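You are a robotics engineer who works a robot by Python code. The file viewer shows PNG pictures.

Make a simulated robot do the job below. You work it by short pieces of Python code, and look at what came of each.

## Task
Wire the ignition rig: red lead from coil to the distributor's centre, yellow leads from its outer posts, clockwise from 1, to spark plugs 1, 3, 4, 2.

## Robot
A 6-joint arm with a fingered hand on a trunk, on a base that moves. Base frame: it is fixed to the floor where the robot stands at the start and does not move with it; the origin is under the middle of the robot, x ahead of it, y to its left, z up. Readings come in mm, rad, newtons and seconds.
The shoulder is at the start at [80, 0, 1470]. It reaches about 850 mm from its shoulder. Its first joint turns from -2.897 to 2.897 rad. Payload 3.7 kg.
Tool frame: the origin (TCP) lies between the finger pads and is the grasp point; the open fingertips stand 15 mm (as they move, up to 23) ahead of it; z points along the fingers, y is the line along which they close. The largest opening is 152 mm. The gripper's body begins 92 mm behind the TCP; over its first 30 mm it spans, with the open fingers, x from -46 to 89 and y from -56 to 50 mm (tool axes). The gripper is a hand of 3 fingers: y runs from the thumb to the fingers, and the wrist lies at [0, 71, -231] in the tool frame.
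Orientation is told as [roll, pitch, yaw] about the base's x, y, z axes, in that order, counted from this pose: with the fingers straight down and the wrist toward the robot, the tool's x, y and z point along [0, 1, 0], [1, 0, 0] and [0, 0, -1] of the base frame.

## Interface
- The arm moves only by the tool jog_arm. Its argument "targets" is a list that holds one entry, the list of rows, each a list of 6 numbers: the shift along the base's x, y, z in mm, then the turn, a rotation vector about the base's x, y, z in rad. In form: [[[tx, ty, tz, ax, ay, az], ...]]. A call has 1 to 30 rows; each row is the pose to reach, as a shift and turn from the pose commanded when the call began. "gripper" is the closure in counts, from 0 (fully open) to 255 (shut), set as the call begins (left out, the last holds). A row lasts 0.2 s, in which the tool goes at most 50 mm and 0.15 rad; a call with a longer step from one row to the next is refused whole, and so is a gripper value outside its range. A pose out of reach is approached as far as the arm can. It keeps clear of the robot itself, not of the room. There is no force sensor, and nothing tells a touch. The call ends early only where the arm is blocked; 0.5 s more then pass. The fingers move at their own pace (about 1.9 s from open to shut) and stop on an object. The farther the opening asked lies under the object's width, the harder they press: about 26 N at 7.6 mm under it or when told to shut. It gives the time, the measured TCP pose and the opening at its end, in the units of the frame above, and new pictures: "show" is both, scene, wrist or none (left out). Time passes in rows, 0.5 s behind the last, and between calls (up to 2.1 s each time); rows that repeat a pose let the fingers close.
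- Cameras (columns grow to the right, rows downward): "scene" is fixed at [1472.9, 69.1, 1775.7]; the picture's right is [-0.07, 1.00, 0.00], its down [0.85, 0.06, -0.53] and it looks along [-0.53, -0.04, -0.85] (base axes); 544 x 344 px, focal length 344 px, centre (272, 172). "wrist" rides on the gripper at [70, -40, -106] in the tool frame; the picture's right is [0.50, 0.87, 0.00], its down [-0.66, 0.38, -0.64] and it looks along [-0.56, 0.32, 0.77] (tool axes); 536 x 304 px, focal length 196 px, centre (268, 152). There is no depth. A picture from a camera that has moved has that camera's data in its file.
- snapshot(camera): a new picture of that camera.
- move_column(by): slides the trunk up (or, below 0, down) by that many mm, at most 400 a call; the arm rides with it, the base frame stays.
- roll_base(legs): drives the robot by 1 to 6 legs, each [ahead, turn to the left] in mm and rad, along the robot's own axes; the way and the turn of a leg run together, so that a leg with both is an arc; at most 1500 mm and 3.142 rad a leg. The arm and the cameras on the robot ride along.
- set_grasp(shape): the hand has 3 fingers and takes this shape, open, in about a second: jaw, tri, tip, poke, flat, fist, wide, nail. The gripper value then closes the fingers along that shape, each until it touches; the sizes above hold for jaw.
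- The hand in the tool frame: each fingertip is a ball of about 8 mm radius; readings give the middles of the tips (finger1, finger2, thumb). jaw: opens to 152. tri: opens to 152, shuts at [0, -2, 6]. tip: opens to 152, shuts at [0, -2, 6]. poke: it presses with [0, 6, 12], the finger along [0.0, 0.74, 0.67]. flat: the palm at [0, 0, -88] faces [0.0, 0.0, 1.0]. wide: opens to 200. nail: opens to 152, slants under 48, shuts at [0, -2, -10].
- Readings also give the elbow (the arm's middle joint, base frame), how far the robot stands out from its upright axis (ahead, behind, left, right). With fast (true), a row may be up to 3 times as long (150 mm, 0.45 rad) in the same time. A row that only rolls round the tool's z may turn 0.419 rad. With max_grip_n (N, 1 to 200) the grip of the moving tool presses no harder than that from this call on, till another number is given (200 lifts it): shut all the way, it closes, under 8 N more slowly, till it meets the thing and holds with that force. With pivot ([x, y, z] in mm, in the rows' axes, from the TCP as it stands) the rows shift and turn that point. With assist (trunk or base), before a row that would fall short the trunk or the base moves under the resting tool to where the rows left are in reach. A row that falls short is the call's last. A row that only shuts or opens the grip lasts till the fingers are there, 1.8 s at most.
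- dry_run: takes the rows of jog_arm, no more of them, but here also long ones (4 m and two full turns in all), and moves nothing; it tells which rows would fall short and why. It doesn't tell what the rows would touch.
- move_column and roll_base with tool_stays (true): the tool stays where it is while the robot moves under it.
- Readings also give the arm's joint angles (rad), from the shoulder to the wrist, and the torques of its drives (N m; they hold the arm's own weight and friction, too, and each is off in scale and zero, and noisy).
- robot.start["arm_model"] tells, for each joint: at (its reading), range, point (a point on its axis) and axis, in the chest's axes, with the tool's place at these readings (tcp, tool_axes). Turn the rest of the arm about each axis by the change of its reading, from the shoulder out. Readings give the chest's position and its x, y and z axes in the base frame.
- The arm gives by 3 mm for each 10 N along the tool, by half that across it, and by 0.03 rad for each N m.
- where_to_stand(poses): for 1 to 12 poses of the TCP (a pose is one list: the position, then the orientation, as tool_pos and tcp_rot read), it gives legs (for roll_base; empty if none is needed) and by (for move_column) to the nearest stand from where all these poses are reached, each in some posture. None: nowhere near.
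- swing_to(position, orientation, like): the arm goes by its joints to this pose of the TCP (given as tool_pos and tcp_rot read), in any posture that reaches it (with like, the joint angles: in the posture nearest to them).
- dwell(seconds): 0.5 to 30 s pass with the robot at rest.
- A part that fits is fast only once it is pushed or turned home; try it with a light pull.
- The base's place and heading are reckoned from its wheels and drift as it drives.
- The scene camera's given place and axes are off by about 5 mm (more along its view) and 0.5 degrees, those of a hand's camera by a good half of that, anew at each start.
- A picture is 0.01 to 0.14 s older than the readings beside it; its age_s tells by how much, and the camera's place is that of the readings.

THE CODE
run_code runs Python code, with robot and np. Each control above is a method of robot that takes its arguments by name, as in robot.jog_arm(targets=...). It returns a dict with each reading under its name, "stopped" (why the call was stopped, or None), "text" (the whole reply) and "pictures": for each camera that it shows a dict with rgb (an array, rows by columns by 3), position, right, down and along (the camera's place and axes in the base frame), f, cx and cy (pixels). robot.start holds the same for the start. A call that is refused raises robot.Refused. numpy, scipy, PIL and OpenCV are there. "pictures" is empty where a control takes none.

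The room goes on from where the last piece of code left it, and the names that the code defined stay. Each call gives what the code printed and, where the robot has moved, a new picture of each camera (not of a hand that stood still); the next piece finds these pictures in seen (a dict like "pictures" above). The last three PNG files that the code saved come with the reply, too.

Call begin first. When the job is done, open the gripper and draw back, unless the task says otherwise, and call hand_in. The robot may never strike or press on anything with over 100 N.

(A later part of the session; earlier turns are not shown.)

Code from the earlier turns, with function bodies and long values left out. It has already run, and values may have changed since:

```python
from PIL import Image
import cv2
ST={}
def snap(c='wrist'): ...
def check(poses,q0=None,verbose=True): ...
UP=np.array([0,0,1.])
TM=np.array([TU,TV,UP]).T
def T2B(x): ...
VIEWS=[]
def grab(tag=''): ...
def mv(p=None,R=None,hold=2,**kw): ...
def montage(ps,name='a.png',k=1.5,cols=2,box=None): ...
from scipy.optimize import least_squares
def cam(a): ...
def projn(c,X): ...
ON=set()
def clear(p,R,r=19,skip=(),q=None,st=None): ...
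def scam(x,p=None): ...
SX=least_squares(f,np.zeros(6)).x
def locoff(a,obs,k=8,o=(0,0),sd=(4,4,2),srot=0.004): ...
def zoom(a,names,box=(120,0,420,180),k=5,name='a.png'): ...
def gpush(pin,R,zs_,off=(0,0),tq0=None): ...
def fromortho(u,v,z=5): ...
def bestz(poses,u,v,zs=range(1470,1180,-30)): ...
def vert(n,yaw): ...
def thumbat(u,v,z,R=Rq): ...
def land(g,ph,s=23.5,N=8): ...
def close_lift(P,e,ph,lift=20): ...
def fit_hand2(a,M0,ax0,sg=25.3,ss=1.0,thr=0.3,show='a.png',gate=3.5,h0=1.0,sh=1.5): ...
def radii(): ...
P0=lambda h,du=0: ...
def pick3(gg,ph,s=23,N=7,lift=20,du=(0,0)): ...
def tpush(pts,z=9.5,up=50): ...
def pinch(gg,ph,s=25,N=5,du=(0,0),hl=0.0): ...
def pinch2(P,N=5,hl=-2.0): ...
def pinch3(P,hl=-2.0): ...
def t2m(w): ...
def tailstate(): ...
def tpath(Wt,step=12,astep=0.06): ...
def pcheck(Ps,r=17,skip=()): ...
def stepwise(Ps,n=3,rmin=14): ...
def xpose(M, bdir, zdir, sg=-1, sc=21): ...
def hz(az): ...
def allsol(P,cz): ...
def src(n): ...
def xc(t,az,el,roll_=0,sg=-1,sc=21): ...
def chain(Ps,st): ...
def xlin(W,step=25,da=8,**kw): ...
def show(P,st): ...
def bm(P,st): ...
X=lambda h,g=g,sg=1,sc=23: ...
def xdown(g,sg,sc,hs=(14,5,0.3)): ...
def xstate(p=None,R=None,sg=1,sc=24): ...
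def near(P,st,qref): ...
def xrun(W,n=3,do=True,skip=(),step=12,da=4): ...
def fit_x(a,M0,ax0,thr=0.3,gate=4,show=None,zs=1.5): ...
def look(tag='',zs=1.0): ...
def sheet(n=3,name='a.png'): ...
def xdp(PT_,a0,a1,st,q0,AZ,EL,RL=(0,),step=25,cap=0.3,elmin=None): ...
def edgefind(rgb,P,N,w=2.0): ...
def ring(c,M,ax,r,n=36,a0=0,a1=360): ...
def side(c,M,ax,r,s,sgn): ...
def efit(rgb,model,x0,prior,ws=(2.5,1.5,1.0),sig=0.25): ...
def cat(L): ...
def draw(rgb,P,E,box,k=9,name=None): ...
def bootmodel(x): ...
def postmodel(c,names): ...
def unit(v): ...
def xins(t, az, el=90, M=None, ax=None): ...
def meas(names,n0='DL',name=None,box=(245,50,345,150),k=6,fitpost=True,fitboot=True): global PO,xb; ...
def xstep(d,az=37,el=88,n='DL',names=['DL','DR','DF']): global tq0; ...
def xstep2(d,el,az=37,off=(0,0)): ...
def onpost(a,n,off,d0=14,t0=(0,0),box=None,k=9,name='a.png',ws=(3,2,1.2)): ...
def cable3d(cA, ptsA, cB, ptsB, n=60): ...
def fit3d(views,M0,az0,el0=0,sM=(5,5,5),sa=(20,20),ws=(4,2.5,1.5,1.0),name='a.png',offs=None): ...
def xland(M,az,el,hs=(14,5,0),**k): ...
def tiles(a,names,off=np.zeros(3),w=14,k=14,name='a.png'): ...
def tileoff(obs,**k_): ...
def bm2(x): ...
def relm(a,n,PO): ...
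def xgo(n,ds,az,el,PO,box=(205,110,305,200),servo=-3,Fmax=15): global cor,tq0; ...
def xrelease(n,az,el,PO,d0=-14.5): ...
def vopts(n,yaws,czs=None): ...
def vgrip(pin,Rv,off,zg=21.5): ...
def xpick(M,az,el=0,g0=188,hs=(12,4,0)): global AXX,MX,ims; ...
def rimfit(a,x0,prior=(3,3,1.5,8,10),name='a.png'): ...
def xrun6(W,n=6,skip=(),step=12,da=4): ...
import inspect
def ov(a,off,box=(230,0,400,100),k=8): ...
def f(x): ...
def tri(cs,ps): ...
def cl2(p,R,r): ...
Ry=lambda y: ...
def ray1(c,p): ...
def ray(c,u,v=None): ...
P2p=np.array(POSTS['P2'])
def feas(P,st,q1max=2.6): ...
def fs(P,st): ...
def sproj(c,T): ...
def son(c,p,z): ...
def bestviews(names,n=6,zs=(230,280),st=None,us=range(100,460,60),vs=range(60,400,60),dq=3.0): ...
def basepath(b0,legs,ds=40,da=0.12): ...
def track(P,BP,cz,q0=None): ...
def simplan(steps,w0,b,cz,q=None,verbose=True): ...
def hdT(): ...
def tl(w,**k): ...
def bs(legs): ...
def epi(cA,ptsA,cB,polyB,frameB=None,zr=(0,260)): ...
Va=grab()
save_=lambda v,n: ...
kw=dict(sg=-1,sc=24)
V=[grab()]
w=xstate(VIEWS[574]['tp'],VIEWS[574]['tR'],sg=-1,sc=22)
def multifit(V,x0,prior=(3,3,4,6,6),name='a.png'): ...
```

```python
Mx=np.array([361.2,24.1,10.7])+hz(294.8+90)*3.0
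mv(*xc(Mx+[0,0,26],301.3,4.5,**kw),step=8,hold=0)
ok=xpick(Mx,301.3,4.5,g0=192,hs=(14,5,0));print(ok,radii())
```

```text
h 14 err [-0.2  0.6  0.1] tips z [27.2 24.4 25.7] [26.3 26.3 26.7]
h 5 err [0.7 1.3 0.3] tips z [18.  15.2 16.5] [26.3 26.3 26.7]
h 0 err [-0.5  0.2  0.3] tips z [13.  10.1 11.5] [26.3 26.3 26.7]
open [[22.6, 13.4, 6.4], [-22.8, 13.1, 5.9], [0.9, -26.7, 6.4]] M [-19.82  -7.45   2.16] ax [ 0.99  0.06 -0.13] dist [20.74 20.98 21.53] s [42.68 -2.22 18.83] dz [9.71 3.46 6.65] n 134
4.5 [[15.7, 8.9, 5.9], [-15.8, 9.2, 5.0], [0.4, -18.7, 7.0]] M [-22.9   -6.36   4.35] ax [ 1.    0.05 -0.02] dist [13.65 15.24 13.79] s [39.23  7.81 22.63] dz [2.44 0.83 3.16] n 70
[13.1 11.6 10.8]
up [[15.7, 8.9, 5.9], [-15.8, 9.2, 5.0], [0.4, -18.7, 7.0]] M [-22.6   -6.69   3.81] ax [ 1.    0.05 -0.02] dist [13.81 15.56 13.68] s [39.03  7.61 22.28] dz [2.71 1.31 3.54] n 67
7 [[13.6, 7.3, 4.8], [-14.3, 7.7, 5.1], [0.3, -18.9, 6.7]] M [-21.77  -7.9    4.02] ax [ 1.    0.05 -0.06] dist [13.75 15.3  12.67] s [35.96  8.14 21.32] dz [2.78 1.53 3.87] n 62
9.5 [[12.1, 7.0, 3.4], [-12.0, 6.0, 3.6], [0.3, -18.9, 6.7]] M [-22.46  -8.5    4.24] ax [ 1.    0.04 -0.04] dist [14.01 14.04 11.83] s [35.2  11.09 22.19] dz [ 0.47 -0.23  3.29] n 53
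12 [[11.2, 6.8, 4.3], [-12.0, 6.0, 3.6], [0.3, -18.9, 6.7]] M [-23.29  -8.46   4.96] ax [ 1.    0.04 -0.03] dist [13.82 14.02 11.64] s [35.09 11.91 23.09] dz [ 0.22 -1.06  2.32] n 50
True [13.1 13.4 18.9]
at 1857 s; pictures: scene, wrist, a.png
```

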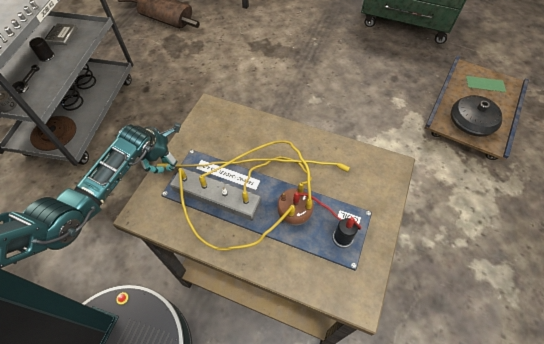

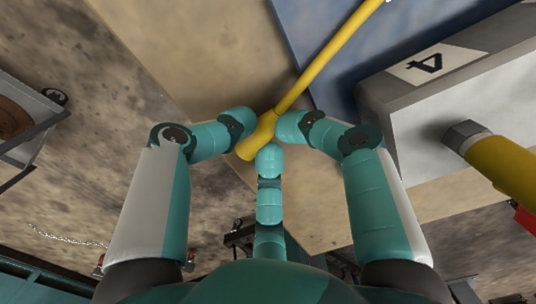

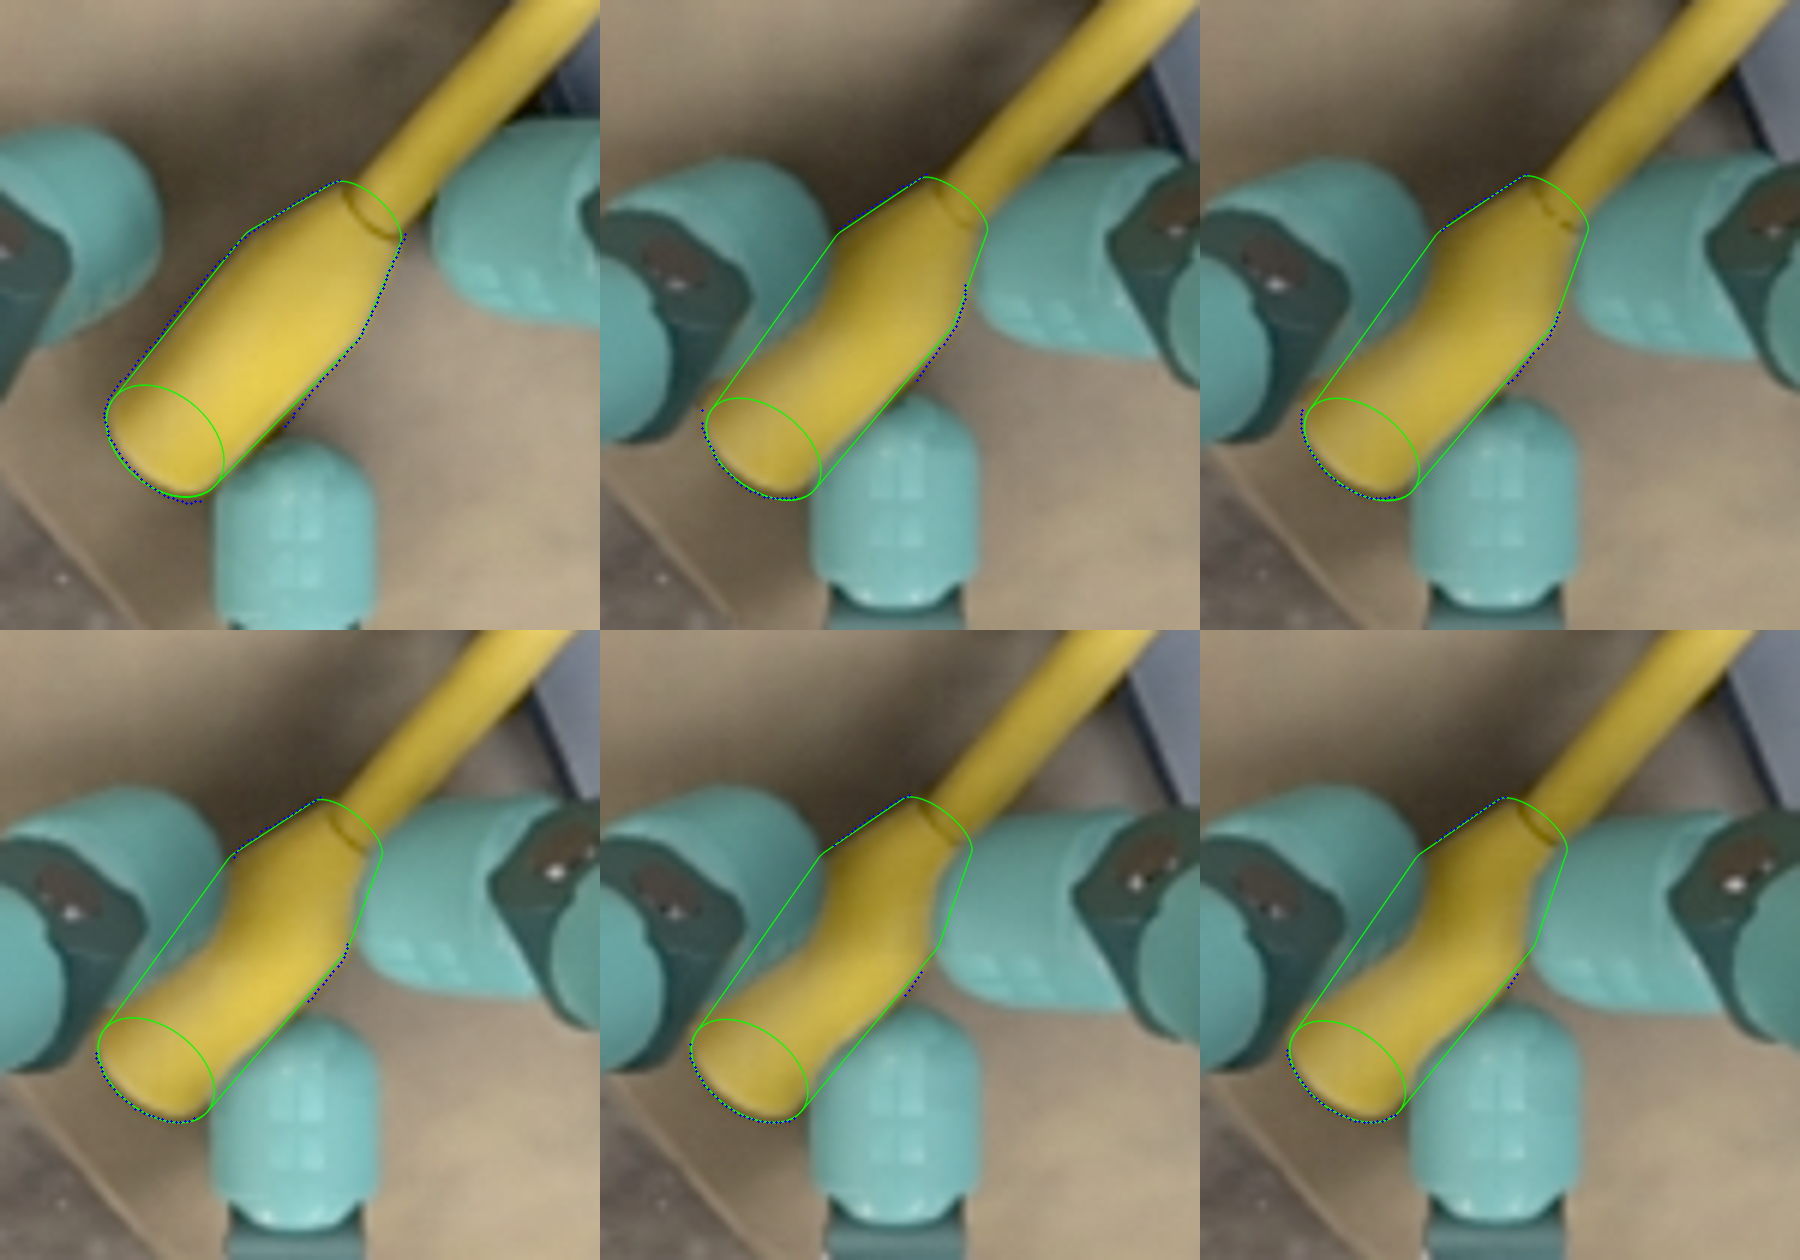

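```python
w0=np.r_[xstate(**kw),0];w0[3]%=360
Wc=[w0]+[np.r_[w,0] for w in ([364,32,62,306,8],[360,60,140,314,20],[365,120,188,327,40],[375,200,186,341,60],[387,268,150,348,80],[390,283,116,348,85])]
L=xrun6(Wc,n=7);montage(L[-8:],'a.png',2.4,4,(170,0,370,180));s=snap('scene');montage([s],'b.png',4,1,(100,80,400,270))
```

```text
ok; min margin 0.59 end [-0.76  0.25  0.    1.18  1.55 -1.23 -0.07]
clear (18.0, 'block')
[362.  44.  95. -51.  13.] [13.1 13.4 18.9] [4.5 3.6 6.7]
[362.  86. 161. -40.  29.] [13.1 13.  18.9] [4.5 4.2 6.7]
[369. 154. 187. -27.  49.] [13.1 13.  18.9] [4.5 4.4 6.7]
[380. 229. 171. -16.  69.] [13.1 13.  18.9] [4.5 4.4 6.7]
[389. 279. 124. -12.  84.] [13.1 13.  18.9] [4.5 4.4 6.7]
[390. 283. 116. -12.  85.] [13.1 13.  18.9] [4.5 4.4 6.7]
at 1869 s; pictures: scene, wrist, a.png, b.png
```

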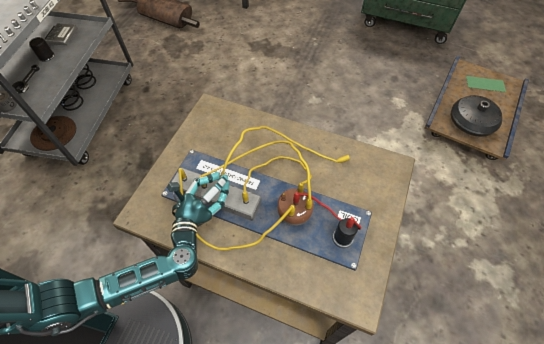

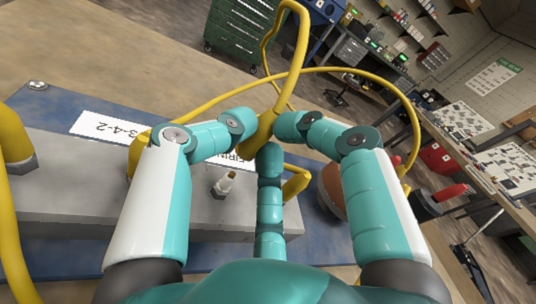

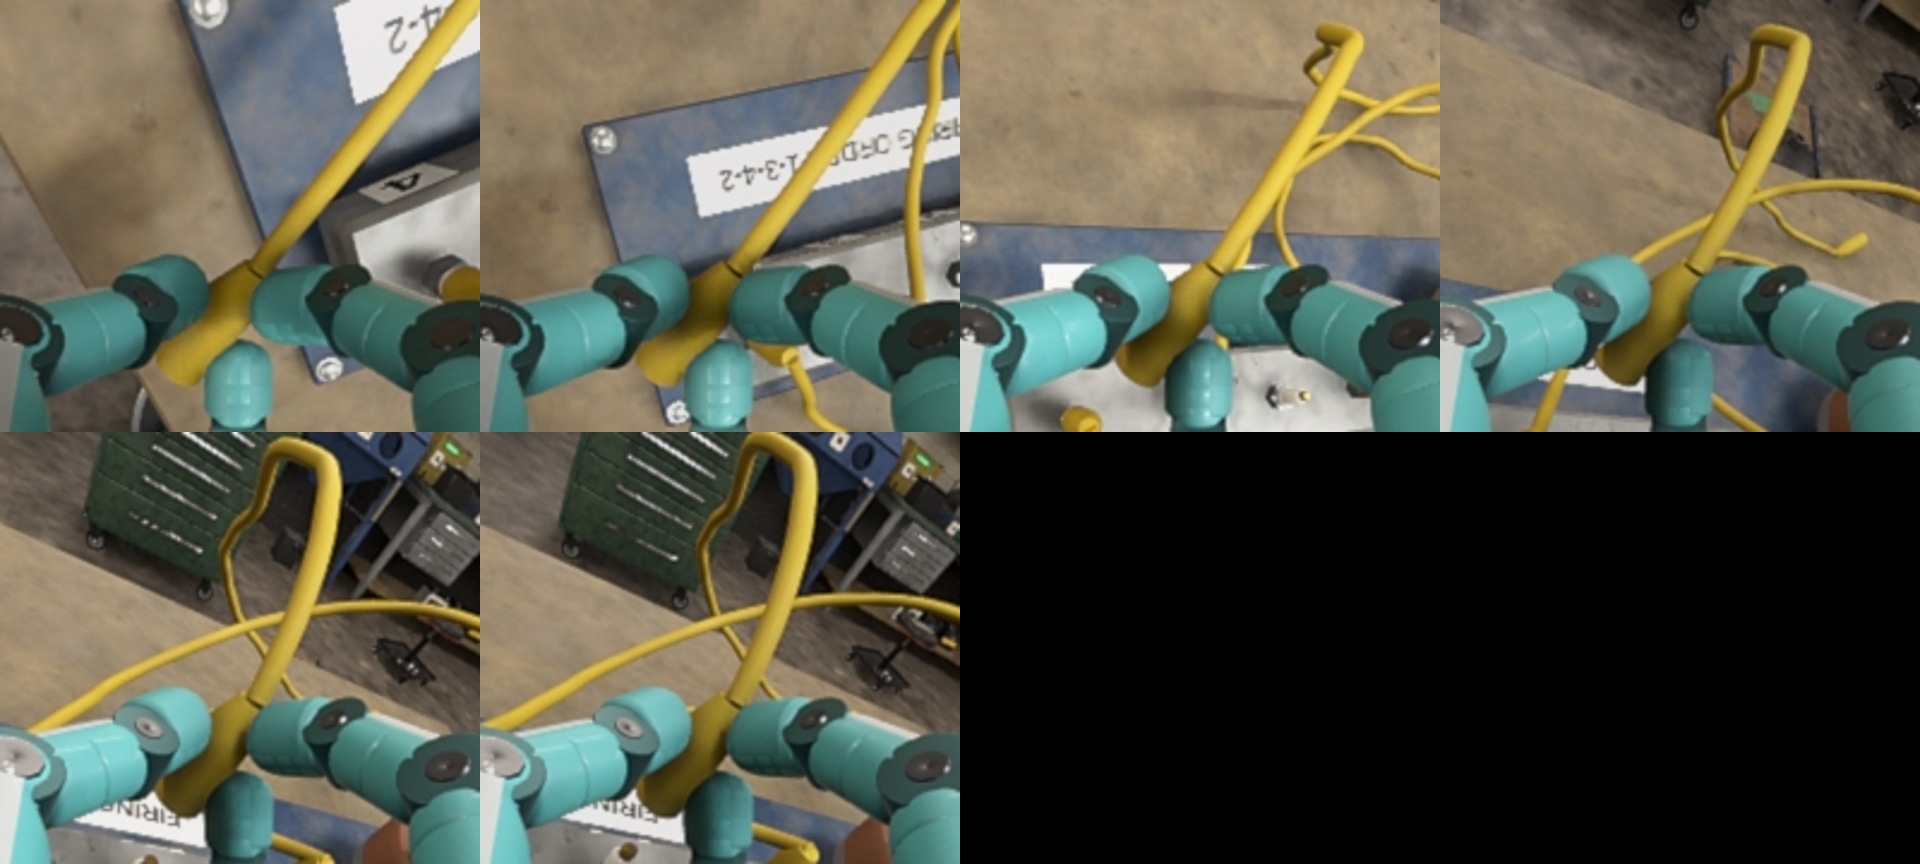

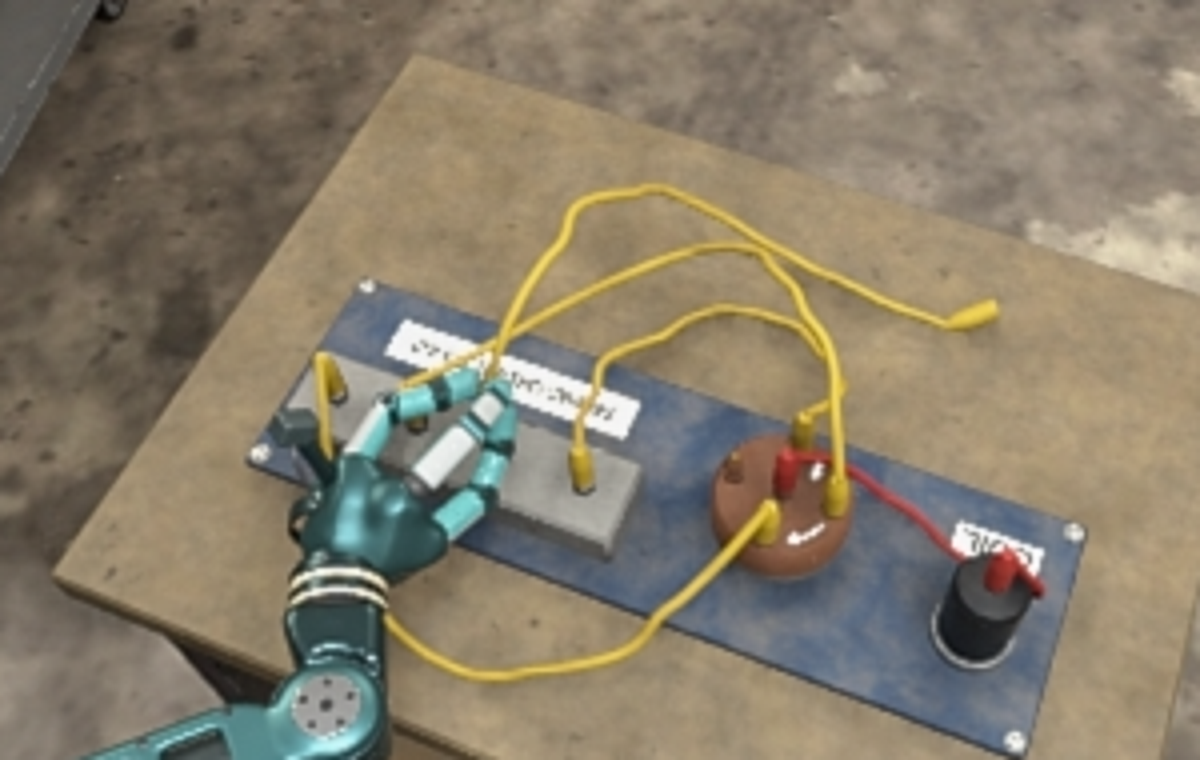

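```python
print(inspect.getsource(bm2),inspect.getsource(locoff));a=grab()
x,sd,P,E,rms=efit(a['rgb'],bm2,np.array([-23.5,-8.3,5.4,0.06,0.03]),np.array([1.5,1,0.8,0.05,0.06]),ws=(2,1.5,1.0));print(x.round(2),sd.round(2),rms);xb=x
draw(a['rgb'],P,E,(205,90,305,205),8,'b.png');tiles(a,['P2','sNR'],w=18)
```

```text
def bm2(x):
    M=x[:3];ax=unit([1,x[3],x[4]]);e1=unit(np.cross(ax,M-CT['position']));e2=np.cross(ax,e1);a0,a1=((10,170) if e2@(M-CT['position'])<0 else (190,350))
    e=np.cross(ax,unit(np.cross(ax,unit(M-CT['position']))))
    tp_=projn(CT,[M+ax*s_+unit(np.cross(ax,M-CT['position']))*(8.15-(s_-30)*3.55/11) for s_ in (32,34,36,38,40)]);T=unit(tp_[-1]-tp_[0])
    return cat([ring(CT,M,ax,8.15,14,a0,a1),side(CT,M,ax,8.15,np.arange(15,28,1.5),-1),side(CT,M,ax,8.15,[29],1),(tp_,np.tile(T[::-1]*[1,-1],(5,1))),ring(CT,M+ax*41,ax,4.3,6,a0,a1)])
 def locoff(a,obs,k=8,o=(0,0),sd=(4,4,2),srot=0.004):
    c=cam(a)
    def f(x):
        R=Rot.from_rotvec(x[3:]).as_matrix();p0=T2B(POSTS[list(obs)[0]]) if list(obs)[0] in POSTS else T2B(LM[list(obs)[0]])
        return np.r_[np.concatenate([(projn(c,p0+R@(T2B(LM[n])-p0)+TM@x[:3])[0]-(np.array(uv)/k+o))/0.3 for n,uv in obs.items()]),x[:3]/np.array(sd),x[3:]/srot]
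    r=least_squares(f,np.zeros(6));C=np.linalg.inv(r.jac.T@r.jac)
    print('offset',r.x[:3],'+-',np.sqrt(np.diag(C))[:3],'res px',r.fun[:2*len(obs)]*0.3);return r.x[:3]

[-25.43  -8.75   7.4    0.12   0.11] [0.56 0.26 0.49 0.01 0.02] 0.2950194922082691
at 1869 s; pictures: b.png, a.png
```

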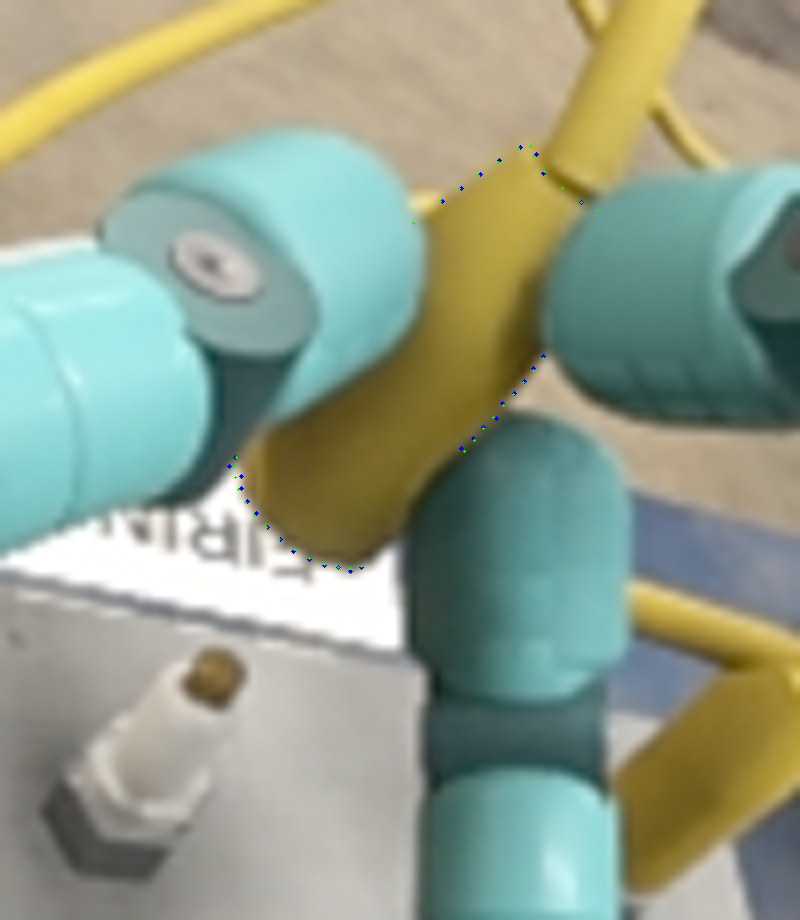

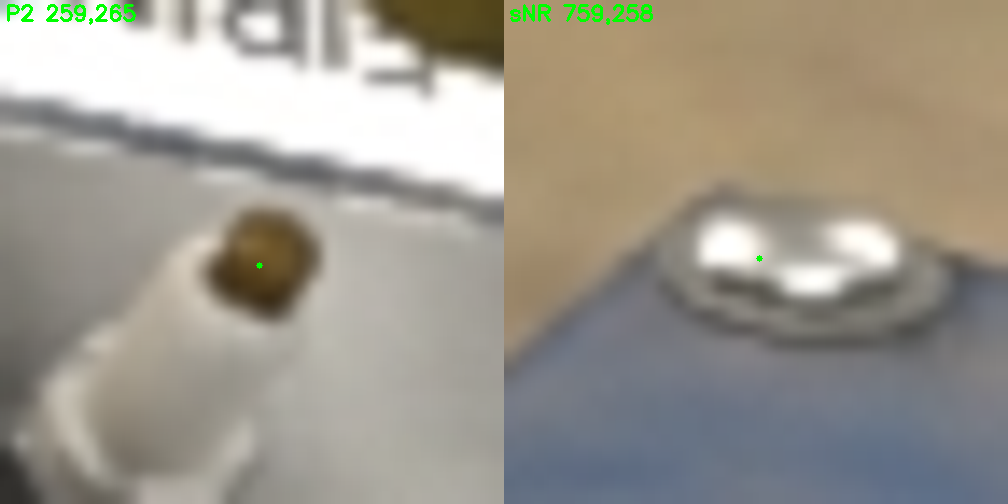

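```python
x,sd,P,E,rms=efit(a['rgb'],bm2,xb,np.array([2,1.5,2,0.08,0.1]),ws=(1.5,1.0));print(x.round(2),sd.round(2),rms);xb2=x
vs=[VIEWS[592],VIEWS[593],Va,L[2],L[4],a];T_=[];org=[]
for v in vs:
    x=projn(cam(v),T2B(P2p))[0];b=x.astype(int)-10;org.append(b)
    im=np.asarray(Image.fromarray(v['rgb']).crop((b[0],b[1],b[0]+20,b[1]+20)).resize((300,300),Image.BICUBIC)).copy();p=(x-b)*15;cv2.circle(im,tuple(p.astype(int)),2,(0,255,0),-1);T_.append(im)
Image.fromarray(np.hstack(T_)).save('a.png')
```

```text
[-25.89  -8.56   7.85   0.12   0.12] [0.5  0.25 0.44 0.01 0.02] 0.28865922293598373
at 1869 s; pictures: a.png
```

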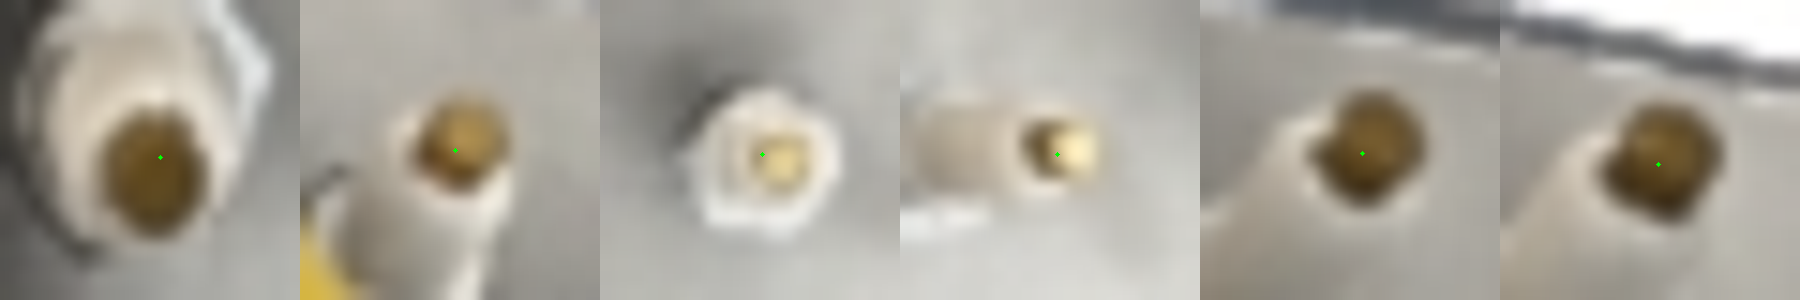

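```python
ob=[(155,188),(468,131),(783,160),(1075,150),(1378,130),(1673,142)]
px=[org[i]+(np.array(p)-[300*i,0])/15 for i,p in enumerate(ob)];wt=[0.5,0.7,0.5,0.6,1,1.5]
r=least_squares(lambda x:np.concatenate([(projn(cam(v),T2B(P2p+x))[0]-p)*w for v,p,w in zip(vs,px,wt)]),np.zeros(3));print(r.x.round(1),r.fun.round(1))
PO=r.x.copy();HM=np.array([-25.6,-8.6,7.6]);HA=unit([1,0.12,0.115]);az,el=347,86
for d in (14,0,-15,-21):
    P=xins(P2p+PO+[0,0,d],az,el);q=check([P]);print(d,clear(P[0]-UP*1.8,P[1],14,q=q[0],skip=('P2',)),xstate(*P,**kw).round())
```

```text
[ 0.4 -0.3  3.2] [ 0.2 -0.4 -0.3  0.2 -0.7 -0.1 -0.   0.3  0.   0.1  0.1 -0.2]
ok; min margin 0.80 end [-0.77  0.27  0.    1.02  1.64 -1.2  -0.41]
14 (20.6, 'P3', 29) [390. 284. 103.  -6.  83.]
ok; min margin 0.80 end [-0.77  0.29  0.    0.92  1.66 -1.21 -0.49]
0 (18.2, 'block', 17) [390. 284.  89.  -6.  83.]
ok; min margin 0.76 end [-0.77  0.33  0.    0.79  1.7  -1.22 -0.58]
-15 (5.8, 'block', 16) [390. 284.  74.  -6.  83.]
ok; min margin 0.70 end [-0.77  0.35  0.    0.73  1.71 -1.22 -0.63]
-21 (-0.1, 'block', 16) [390. 284.  68.  -6.  83.]
at 1869 s; pictures: none, as the robot has not moved
```

```python
az,el=345,88;cor=np.zeros(3);tq0=None
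mv(*xins(P2p+PO+[0,0,14],az,el),step=4,astep=0.03,hold=0)
xgo('P2',[8,4,1,-2,-5,-8],az,el,PO,box=(205,110,305,200),servo=0,Fmax=8)
```

```text
d 8 rel [ 0.6 -0.7  6.8] err [ 1.  -0.2 -1. ] F [0. 0. 0.] [13.1 13.  18.9]
d 4 rel [-0.8 -0.2  2.4] err [-1.3  0.1 -1.9] F [-0.3  0.2  0.1] [13.1 13.4 17.3]
d 1 rel [-0.2 -0.4 -1.1] err [-0.3 -0.2 -2.9] F [-0.4  0.1 -0.2] [13.1 13.4 17.3]
d -2 rel [ 0.4  0.8 -4.9] err [ 0.3  0.2 -2.9] F [ 0.1  0.2 -0. ] [13.1 12.7 17.3]
d -5 rel [-0.3  0.2 -6.7] err [-0.5 -0.2 -2.8] F [0.1 0.3 0.1] [13.1 12.7 17.3]
d -8 rel [ 0.3  0.5 -8. ] err [ 0.4  0.9 -0.3] F [ 0.4 -1.   0.7] [13.1 12.7 17.3]
at 1879 s; pictures: scene, wrist, a.png
```

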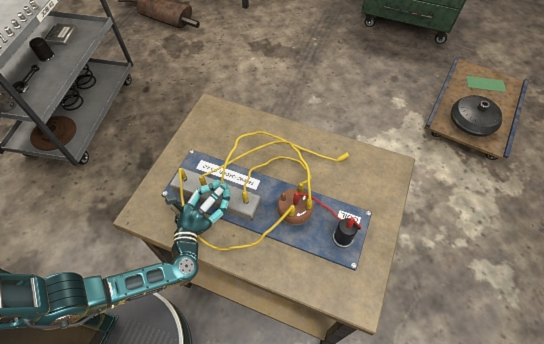

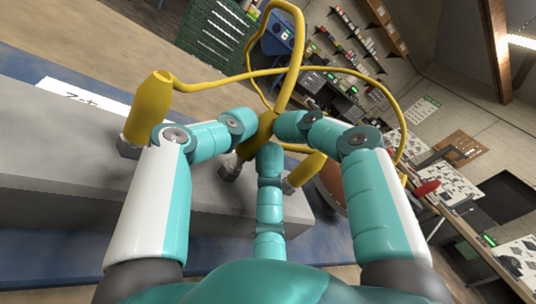

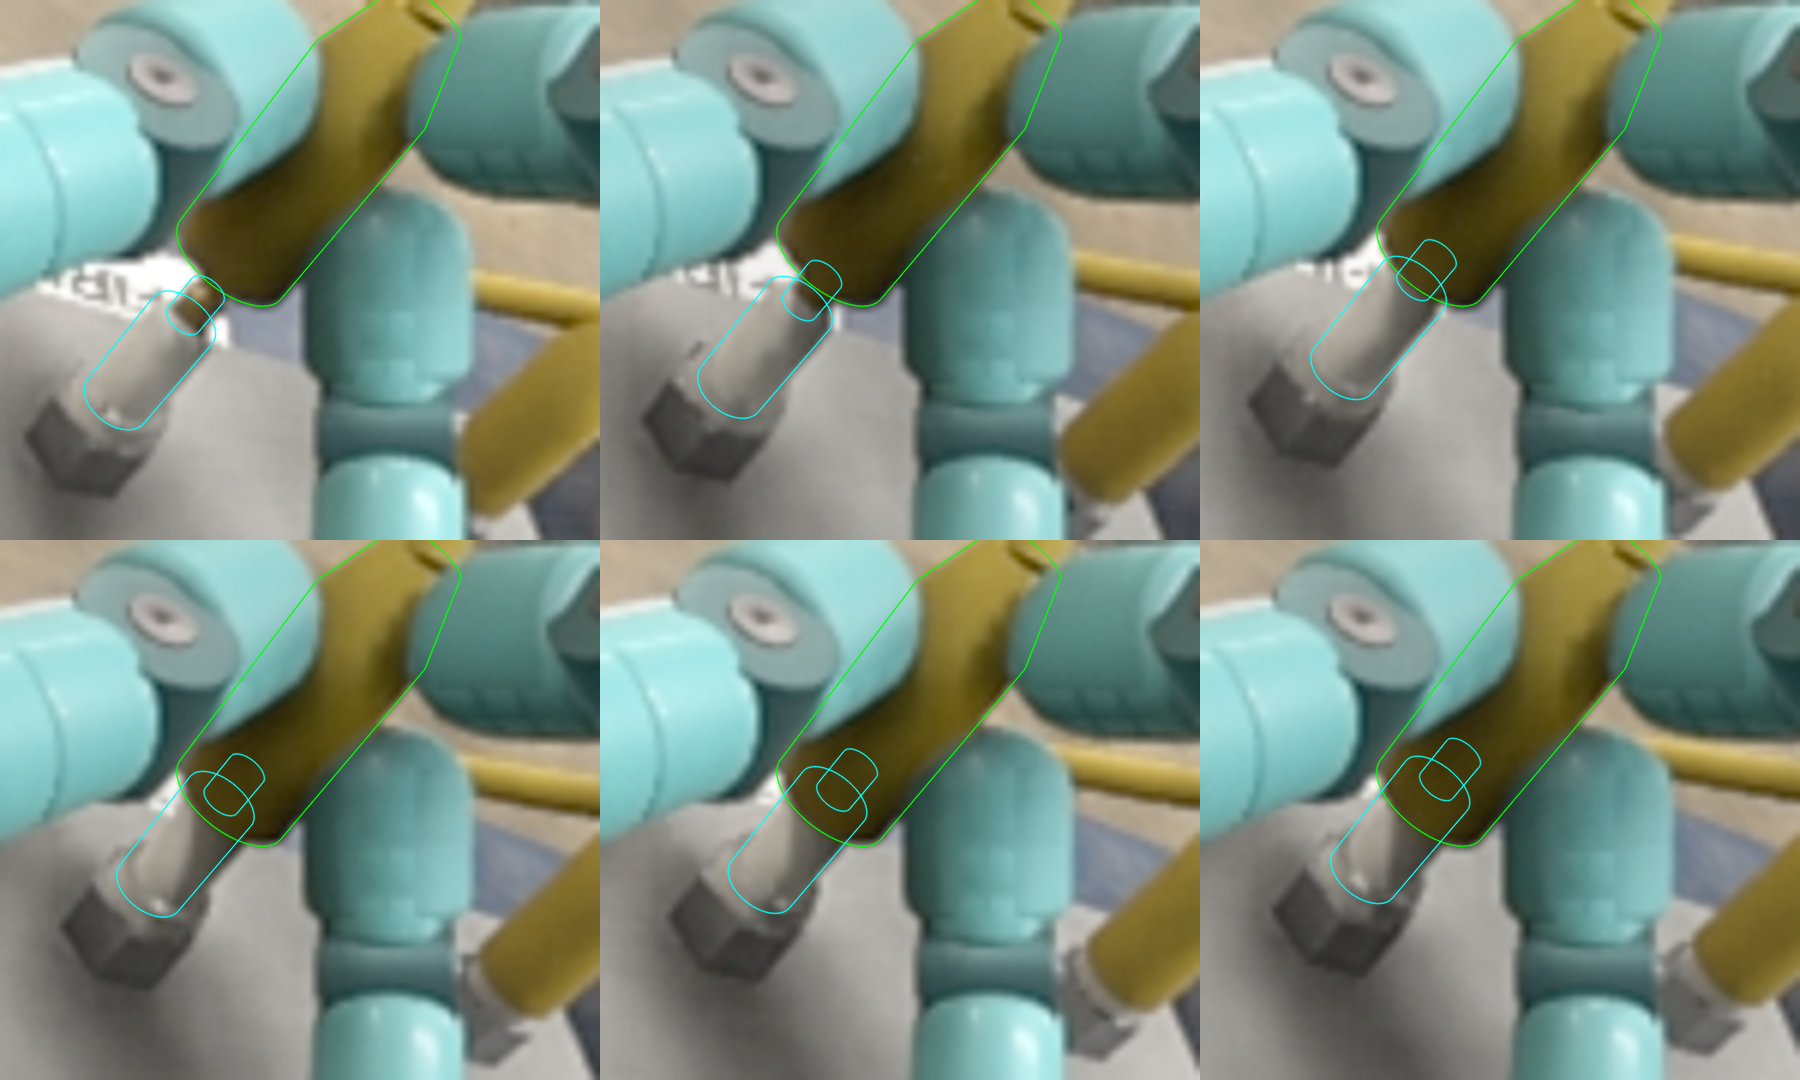

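```python
xgo('P2',[-11,-13.5,-16,-18.5,-21,-23.5],az,el,PO,box=(205,110,305,200),servo=0,Fmax=10.5)
```

```text
d -11 rel [  0.2   0.5 -10. ] err [-0.3  0.4  1. ] F [ 0.6 -0.2  3.9] [13.1 12.7 17.3]
d -13.5 rel [ -0.3   0.1 -10.1] err [-0.1  0.2  3. ] F [0.  0.2 4.5] [13.1 12.7 17.3]
d -16 rel [  0.2   0.2 -14.6] err [-0.4  0.6  1.5] F [0.8 0.1 4. ] [13.1 12.7 17.3]
d -18.5 rel [  0.1   0.2 -14.7] err [ 0.5 -0.   2.8] F [ 1.1 -0.2  5.9] [13.4 13.2 17.3]
d -21 rel [ -1.1  -0.  -16.1] err [-1.2  0.1  4.7] F [2.4 0.5 8.2] [13.4 13.2 17.3]
d -23.5 rel [  0.1   1.5 -17.7] err [-0.8  0.4  5.5] F [ 2.1  0.2 10.7] [13.7 13.2 17.3]
at 1887 s; pictures: scene, wrist, a.png
```

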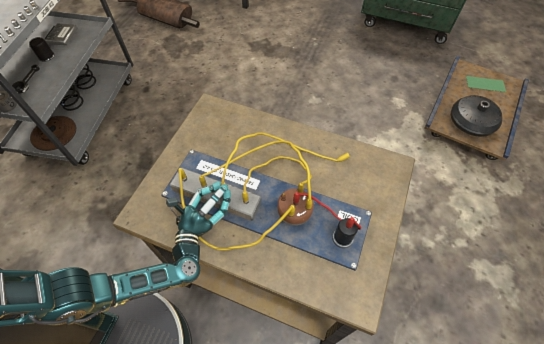

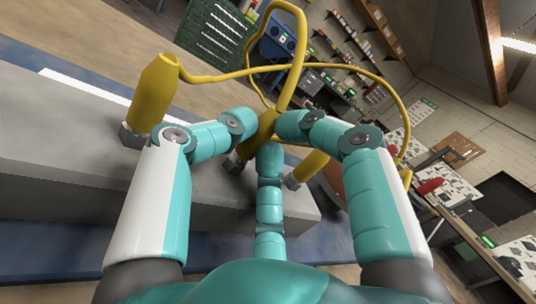

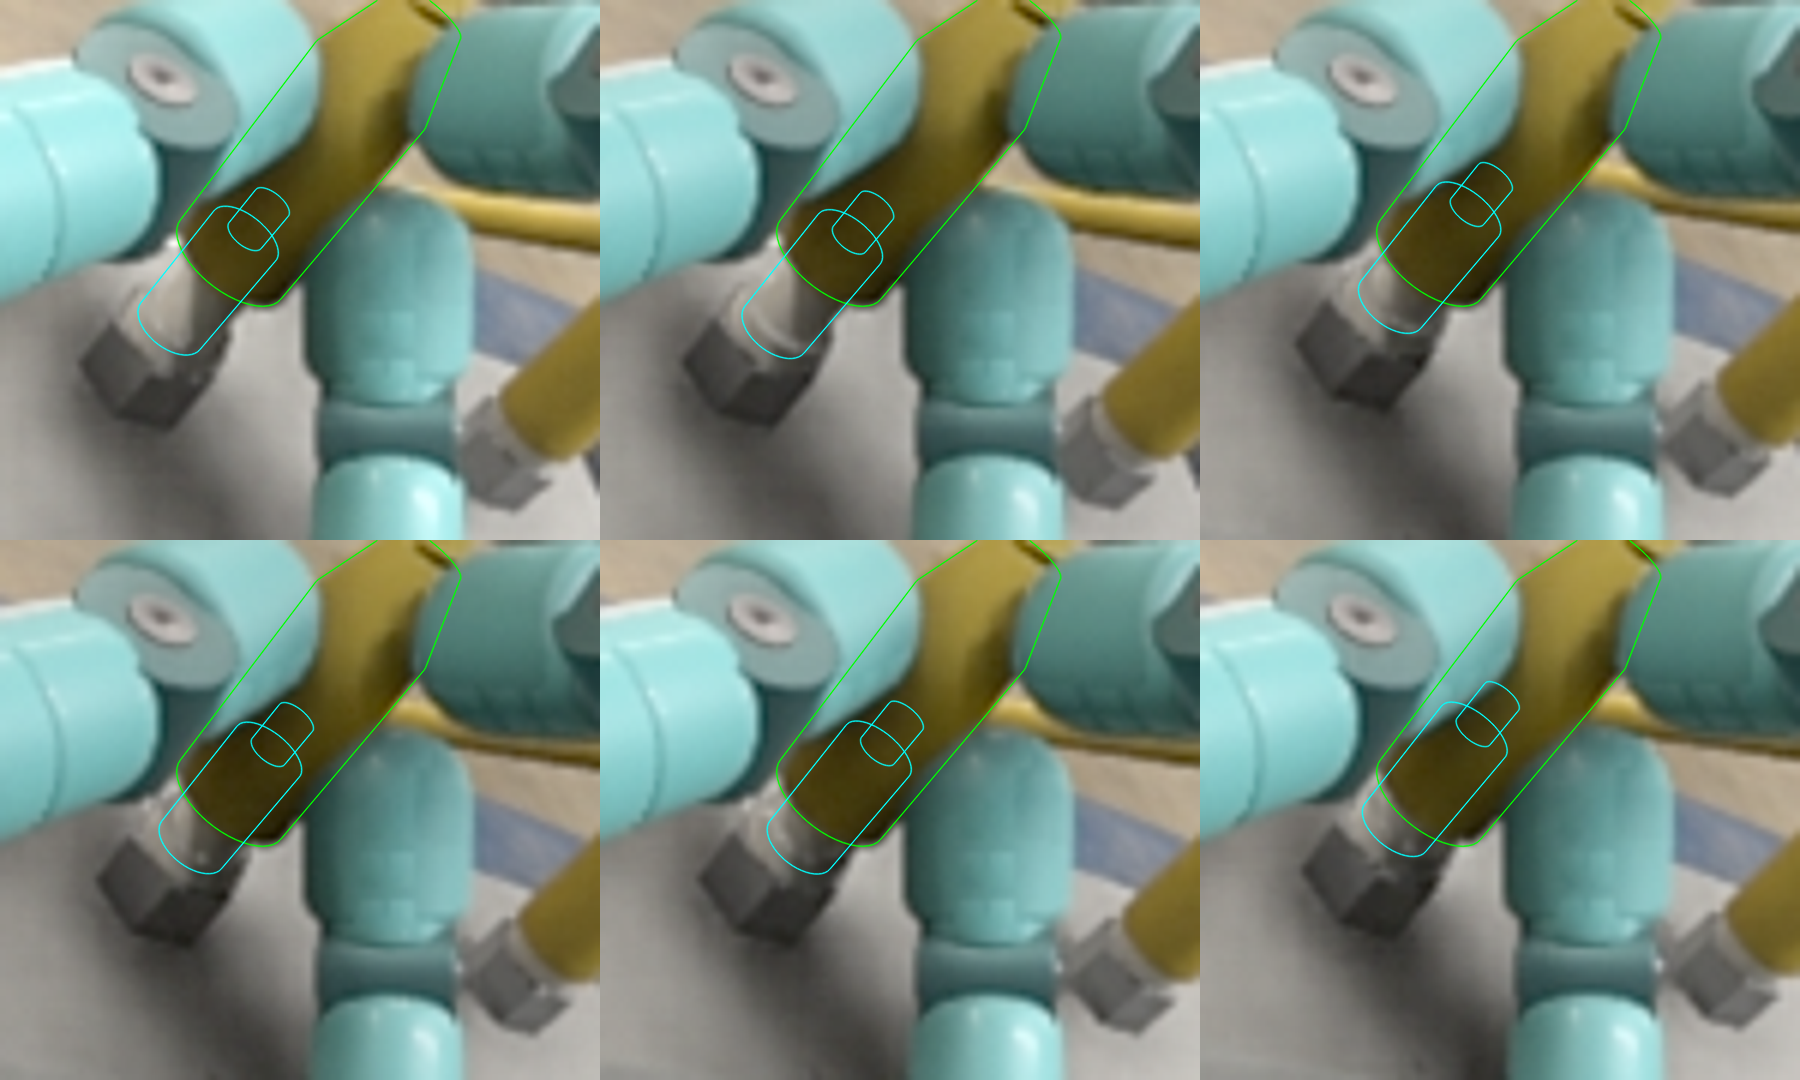

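```python
xrelease('P2',az,el,PO,d0=-17.5);ON.add('P2')
mv(*xc([440,272,170],350,70,**kw),step=10,hold=2);Vb=grab();save_(Vb,'b.png')
```

```text
[0.47 0.02 2.27]
[16.7 17.8 20.7]
[23.2 23.9 23.4]
at 1897 s; pictures: scene, wrist, a.png, b.png
```

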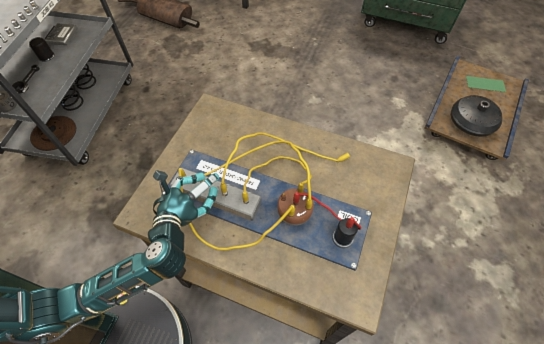

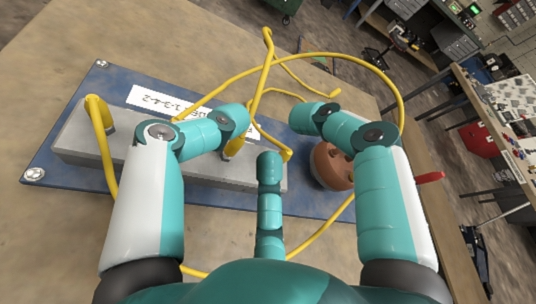

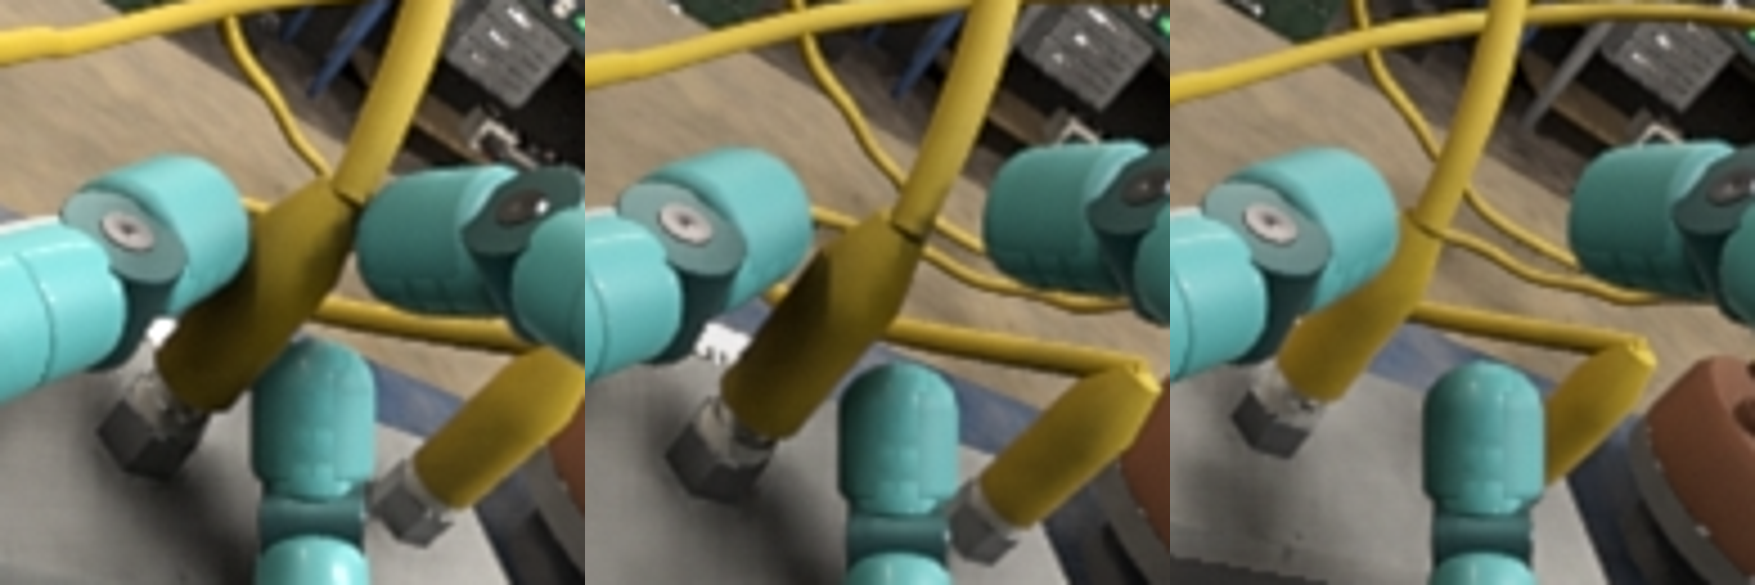

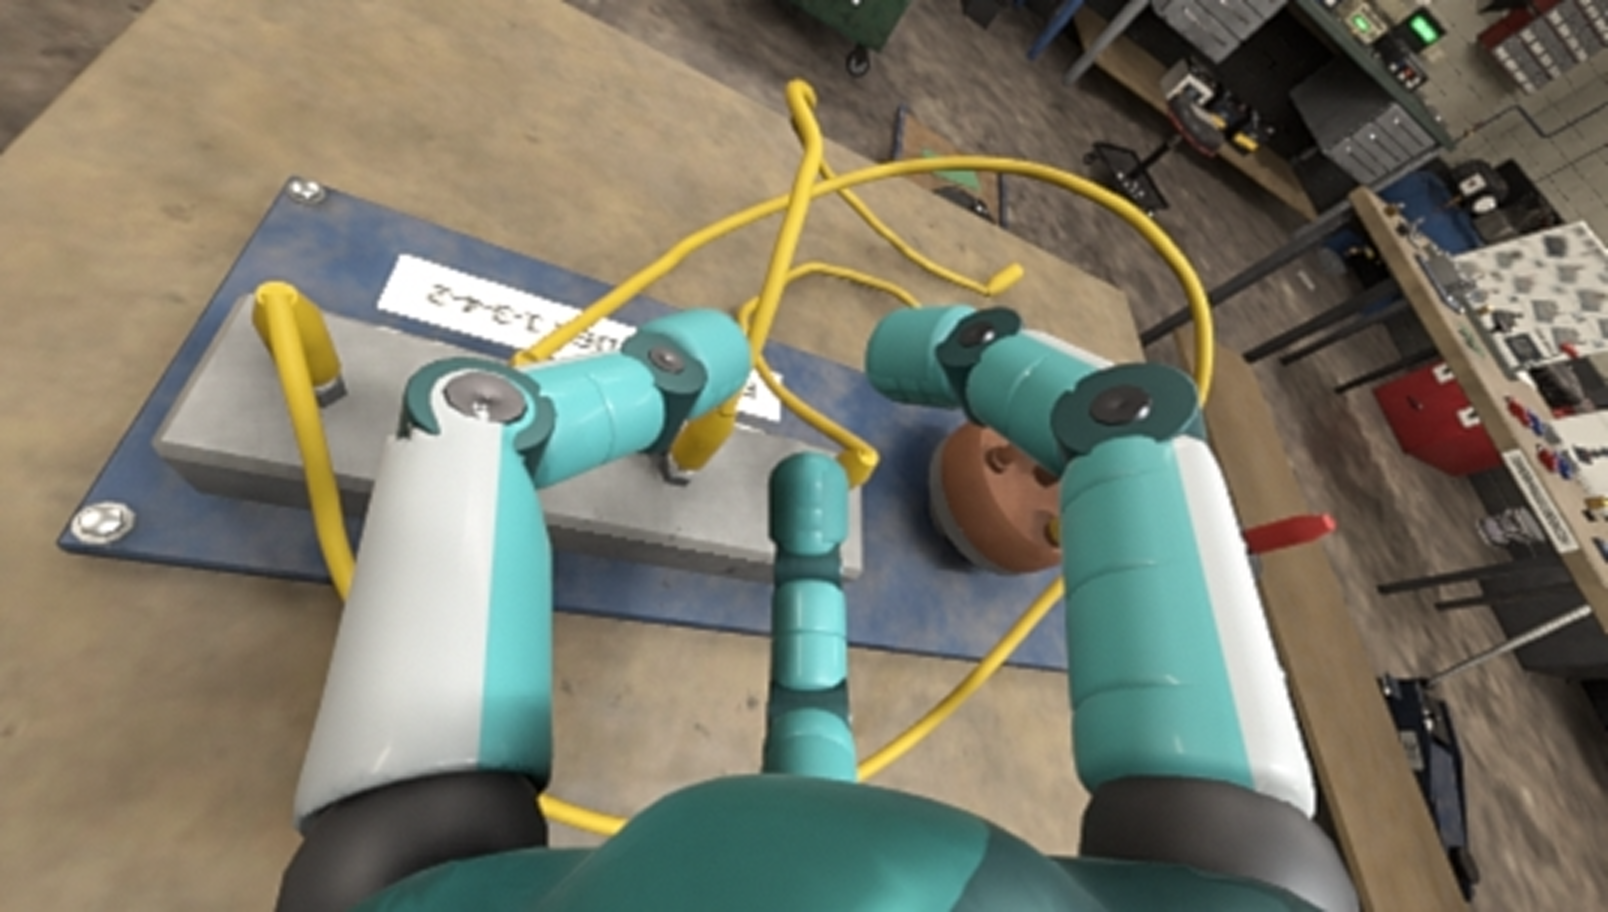

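```python
vopts('P2',np.radians([30,40,50,-70,-80,-90,160]).round(3),[1372,1430])
cB=cam(Vb);sc_=scam(SX,snap('scene'));montage([sc_],'a.png',5,1,(150,100,400,270))
```

```text
yaw 0.524 (9.2, 'P1', 4) [(1372, [(np.float64(0.72), [0.6, -1.3, 2.0]), (np.float64(0.49), [0.6, -1.5, 2.2])]), (1430, [(np.float64(0.37), [0.7, -1.0, 1.8]), (np.float64(0.03), [0.8, -0.9, 1.6]), (np.float64(0.65), [0.6, -1.4, 2.1])])]
yaw 0.698 (10.6, 'P1', 4) [(1372, [(np.float64(0.66), [0.7, -1.3, 1.8]), (np.float64(0.42), [0.6, -1.6, 2.0])]), (1430, [(np.float64(0.58), [0.7, -1.4, 1.9])])]
yaw 0.873 (14.6, 'P1', 4) [(1372, [(np.float64(0.51), [0.7, -1.4, 1.6]), (np.float64(0.36), [0.7, -1.6, 1.9])]), (1430, [(np.float64(0.53), [0.7, -1.5, 1.7])])]
yaw -1.222 (14.6, 'P1', 28) [(1372, [(np.float64(0.76), [-0.6, -1.2, -2.2]), (np.float64(0.53), [-0.5, -1.5, -2.3])]), (1430, [(np.float64(0.53), [-0.6, -1.0, -2.0]), (np.float64(0.69), [-0.6, -1.3, -2.2])])]
yaw -1.396 (10.6, 'P1', 28) [(1372, [(np.float64(0.7), [-0.6, -1.3, -2.0]), (np.float64(0.47), [-0.6, -1.5, -2.1])]), (1430, [(np.float64(0.63), [-0.6, -1.4, -2.0])])]
yaw -1.571 (9.2, 'P1', 28) [(1372, [(np.float64(0.64), [-0.7, -1.4, -1.8]), (np.float64(0.4), [-0.7, -1.6, -2.0])]), (1430, [(np.float64(0.56), [-0.7, -1.4, -1.8])])]
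yaw 2.793 (10.6, 'P1', 16) [(1372, []), (1430, [])]
at 1897 s; pictures: a.png
```

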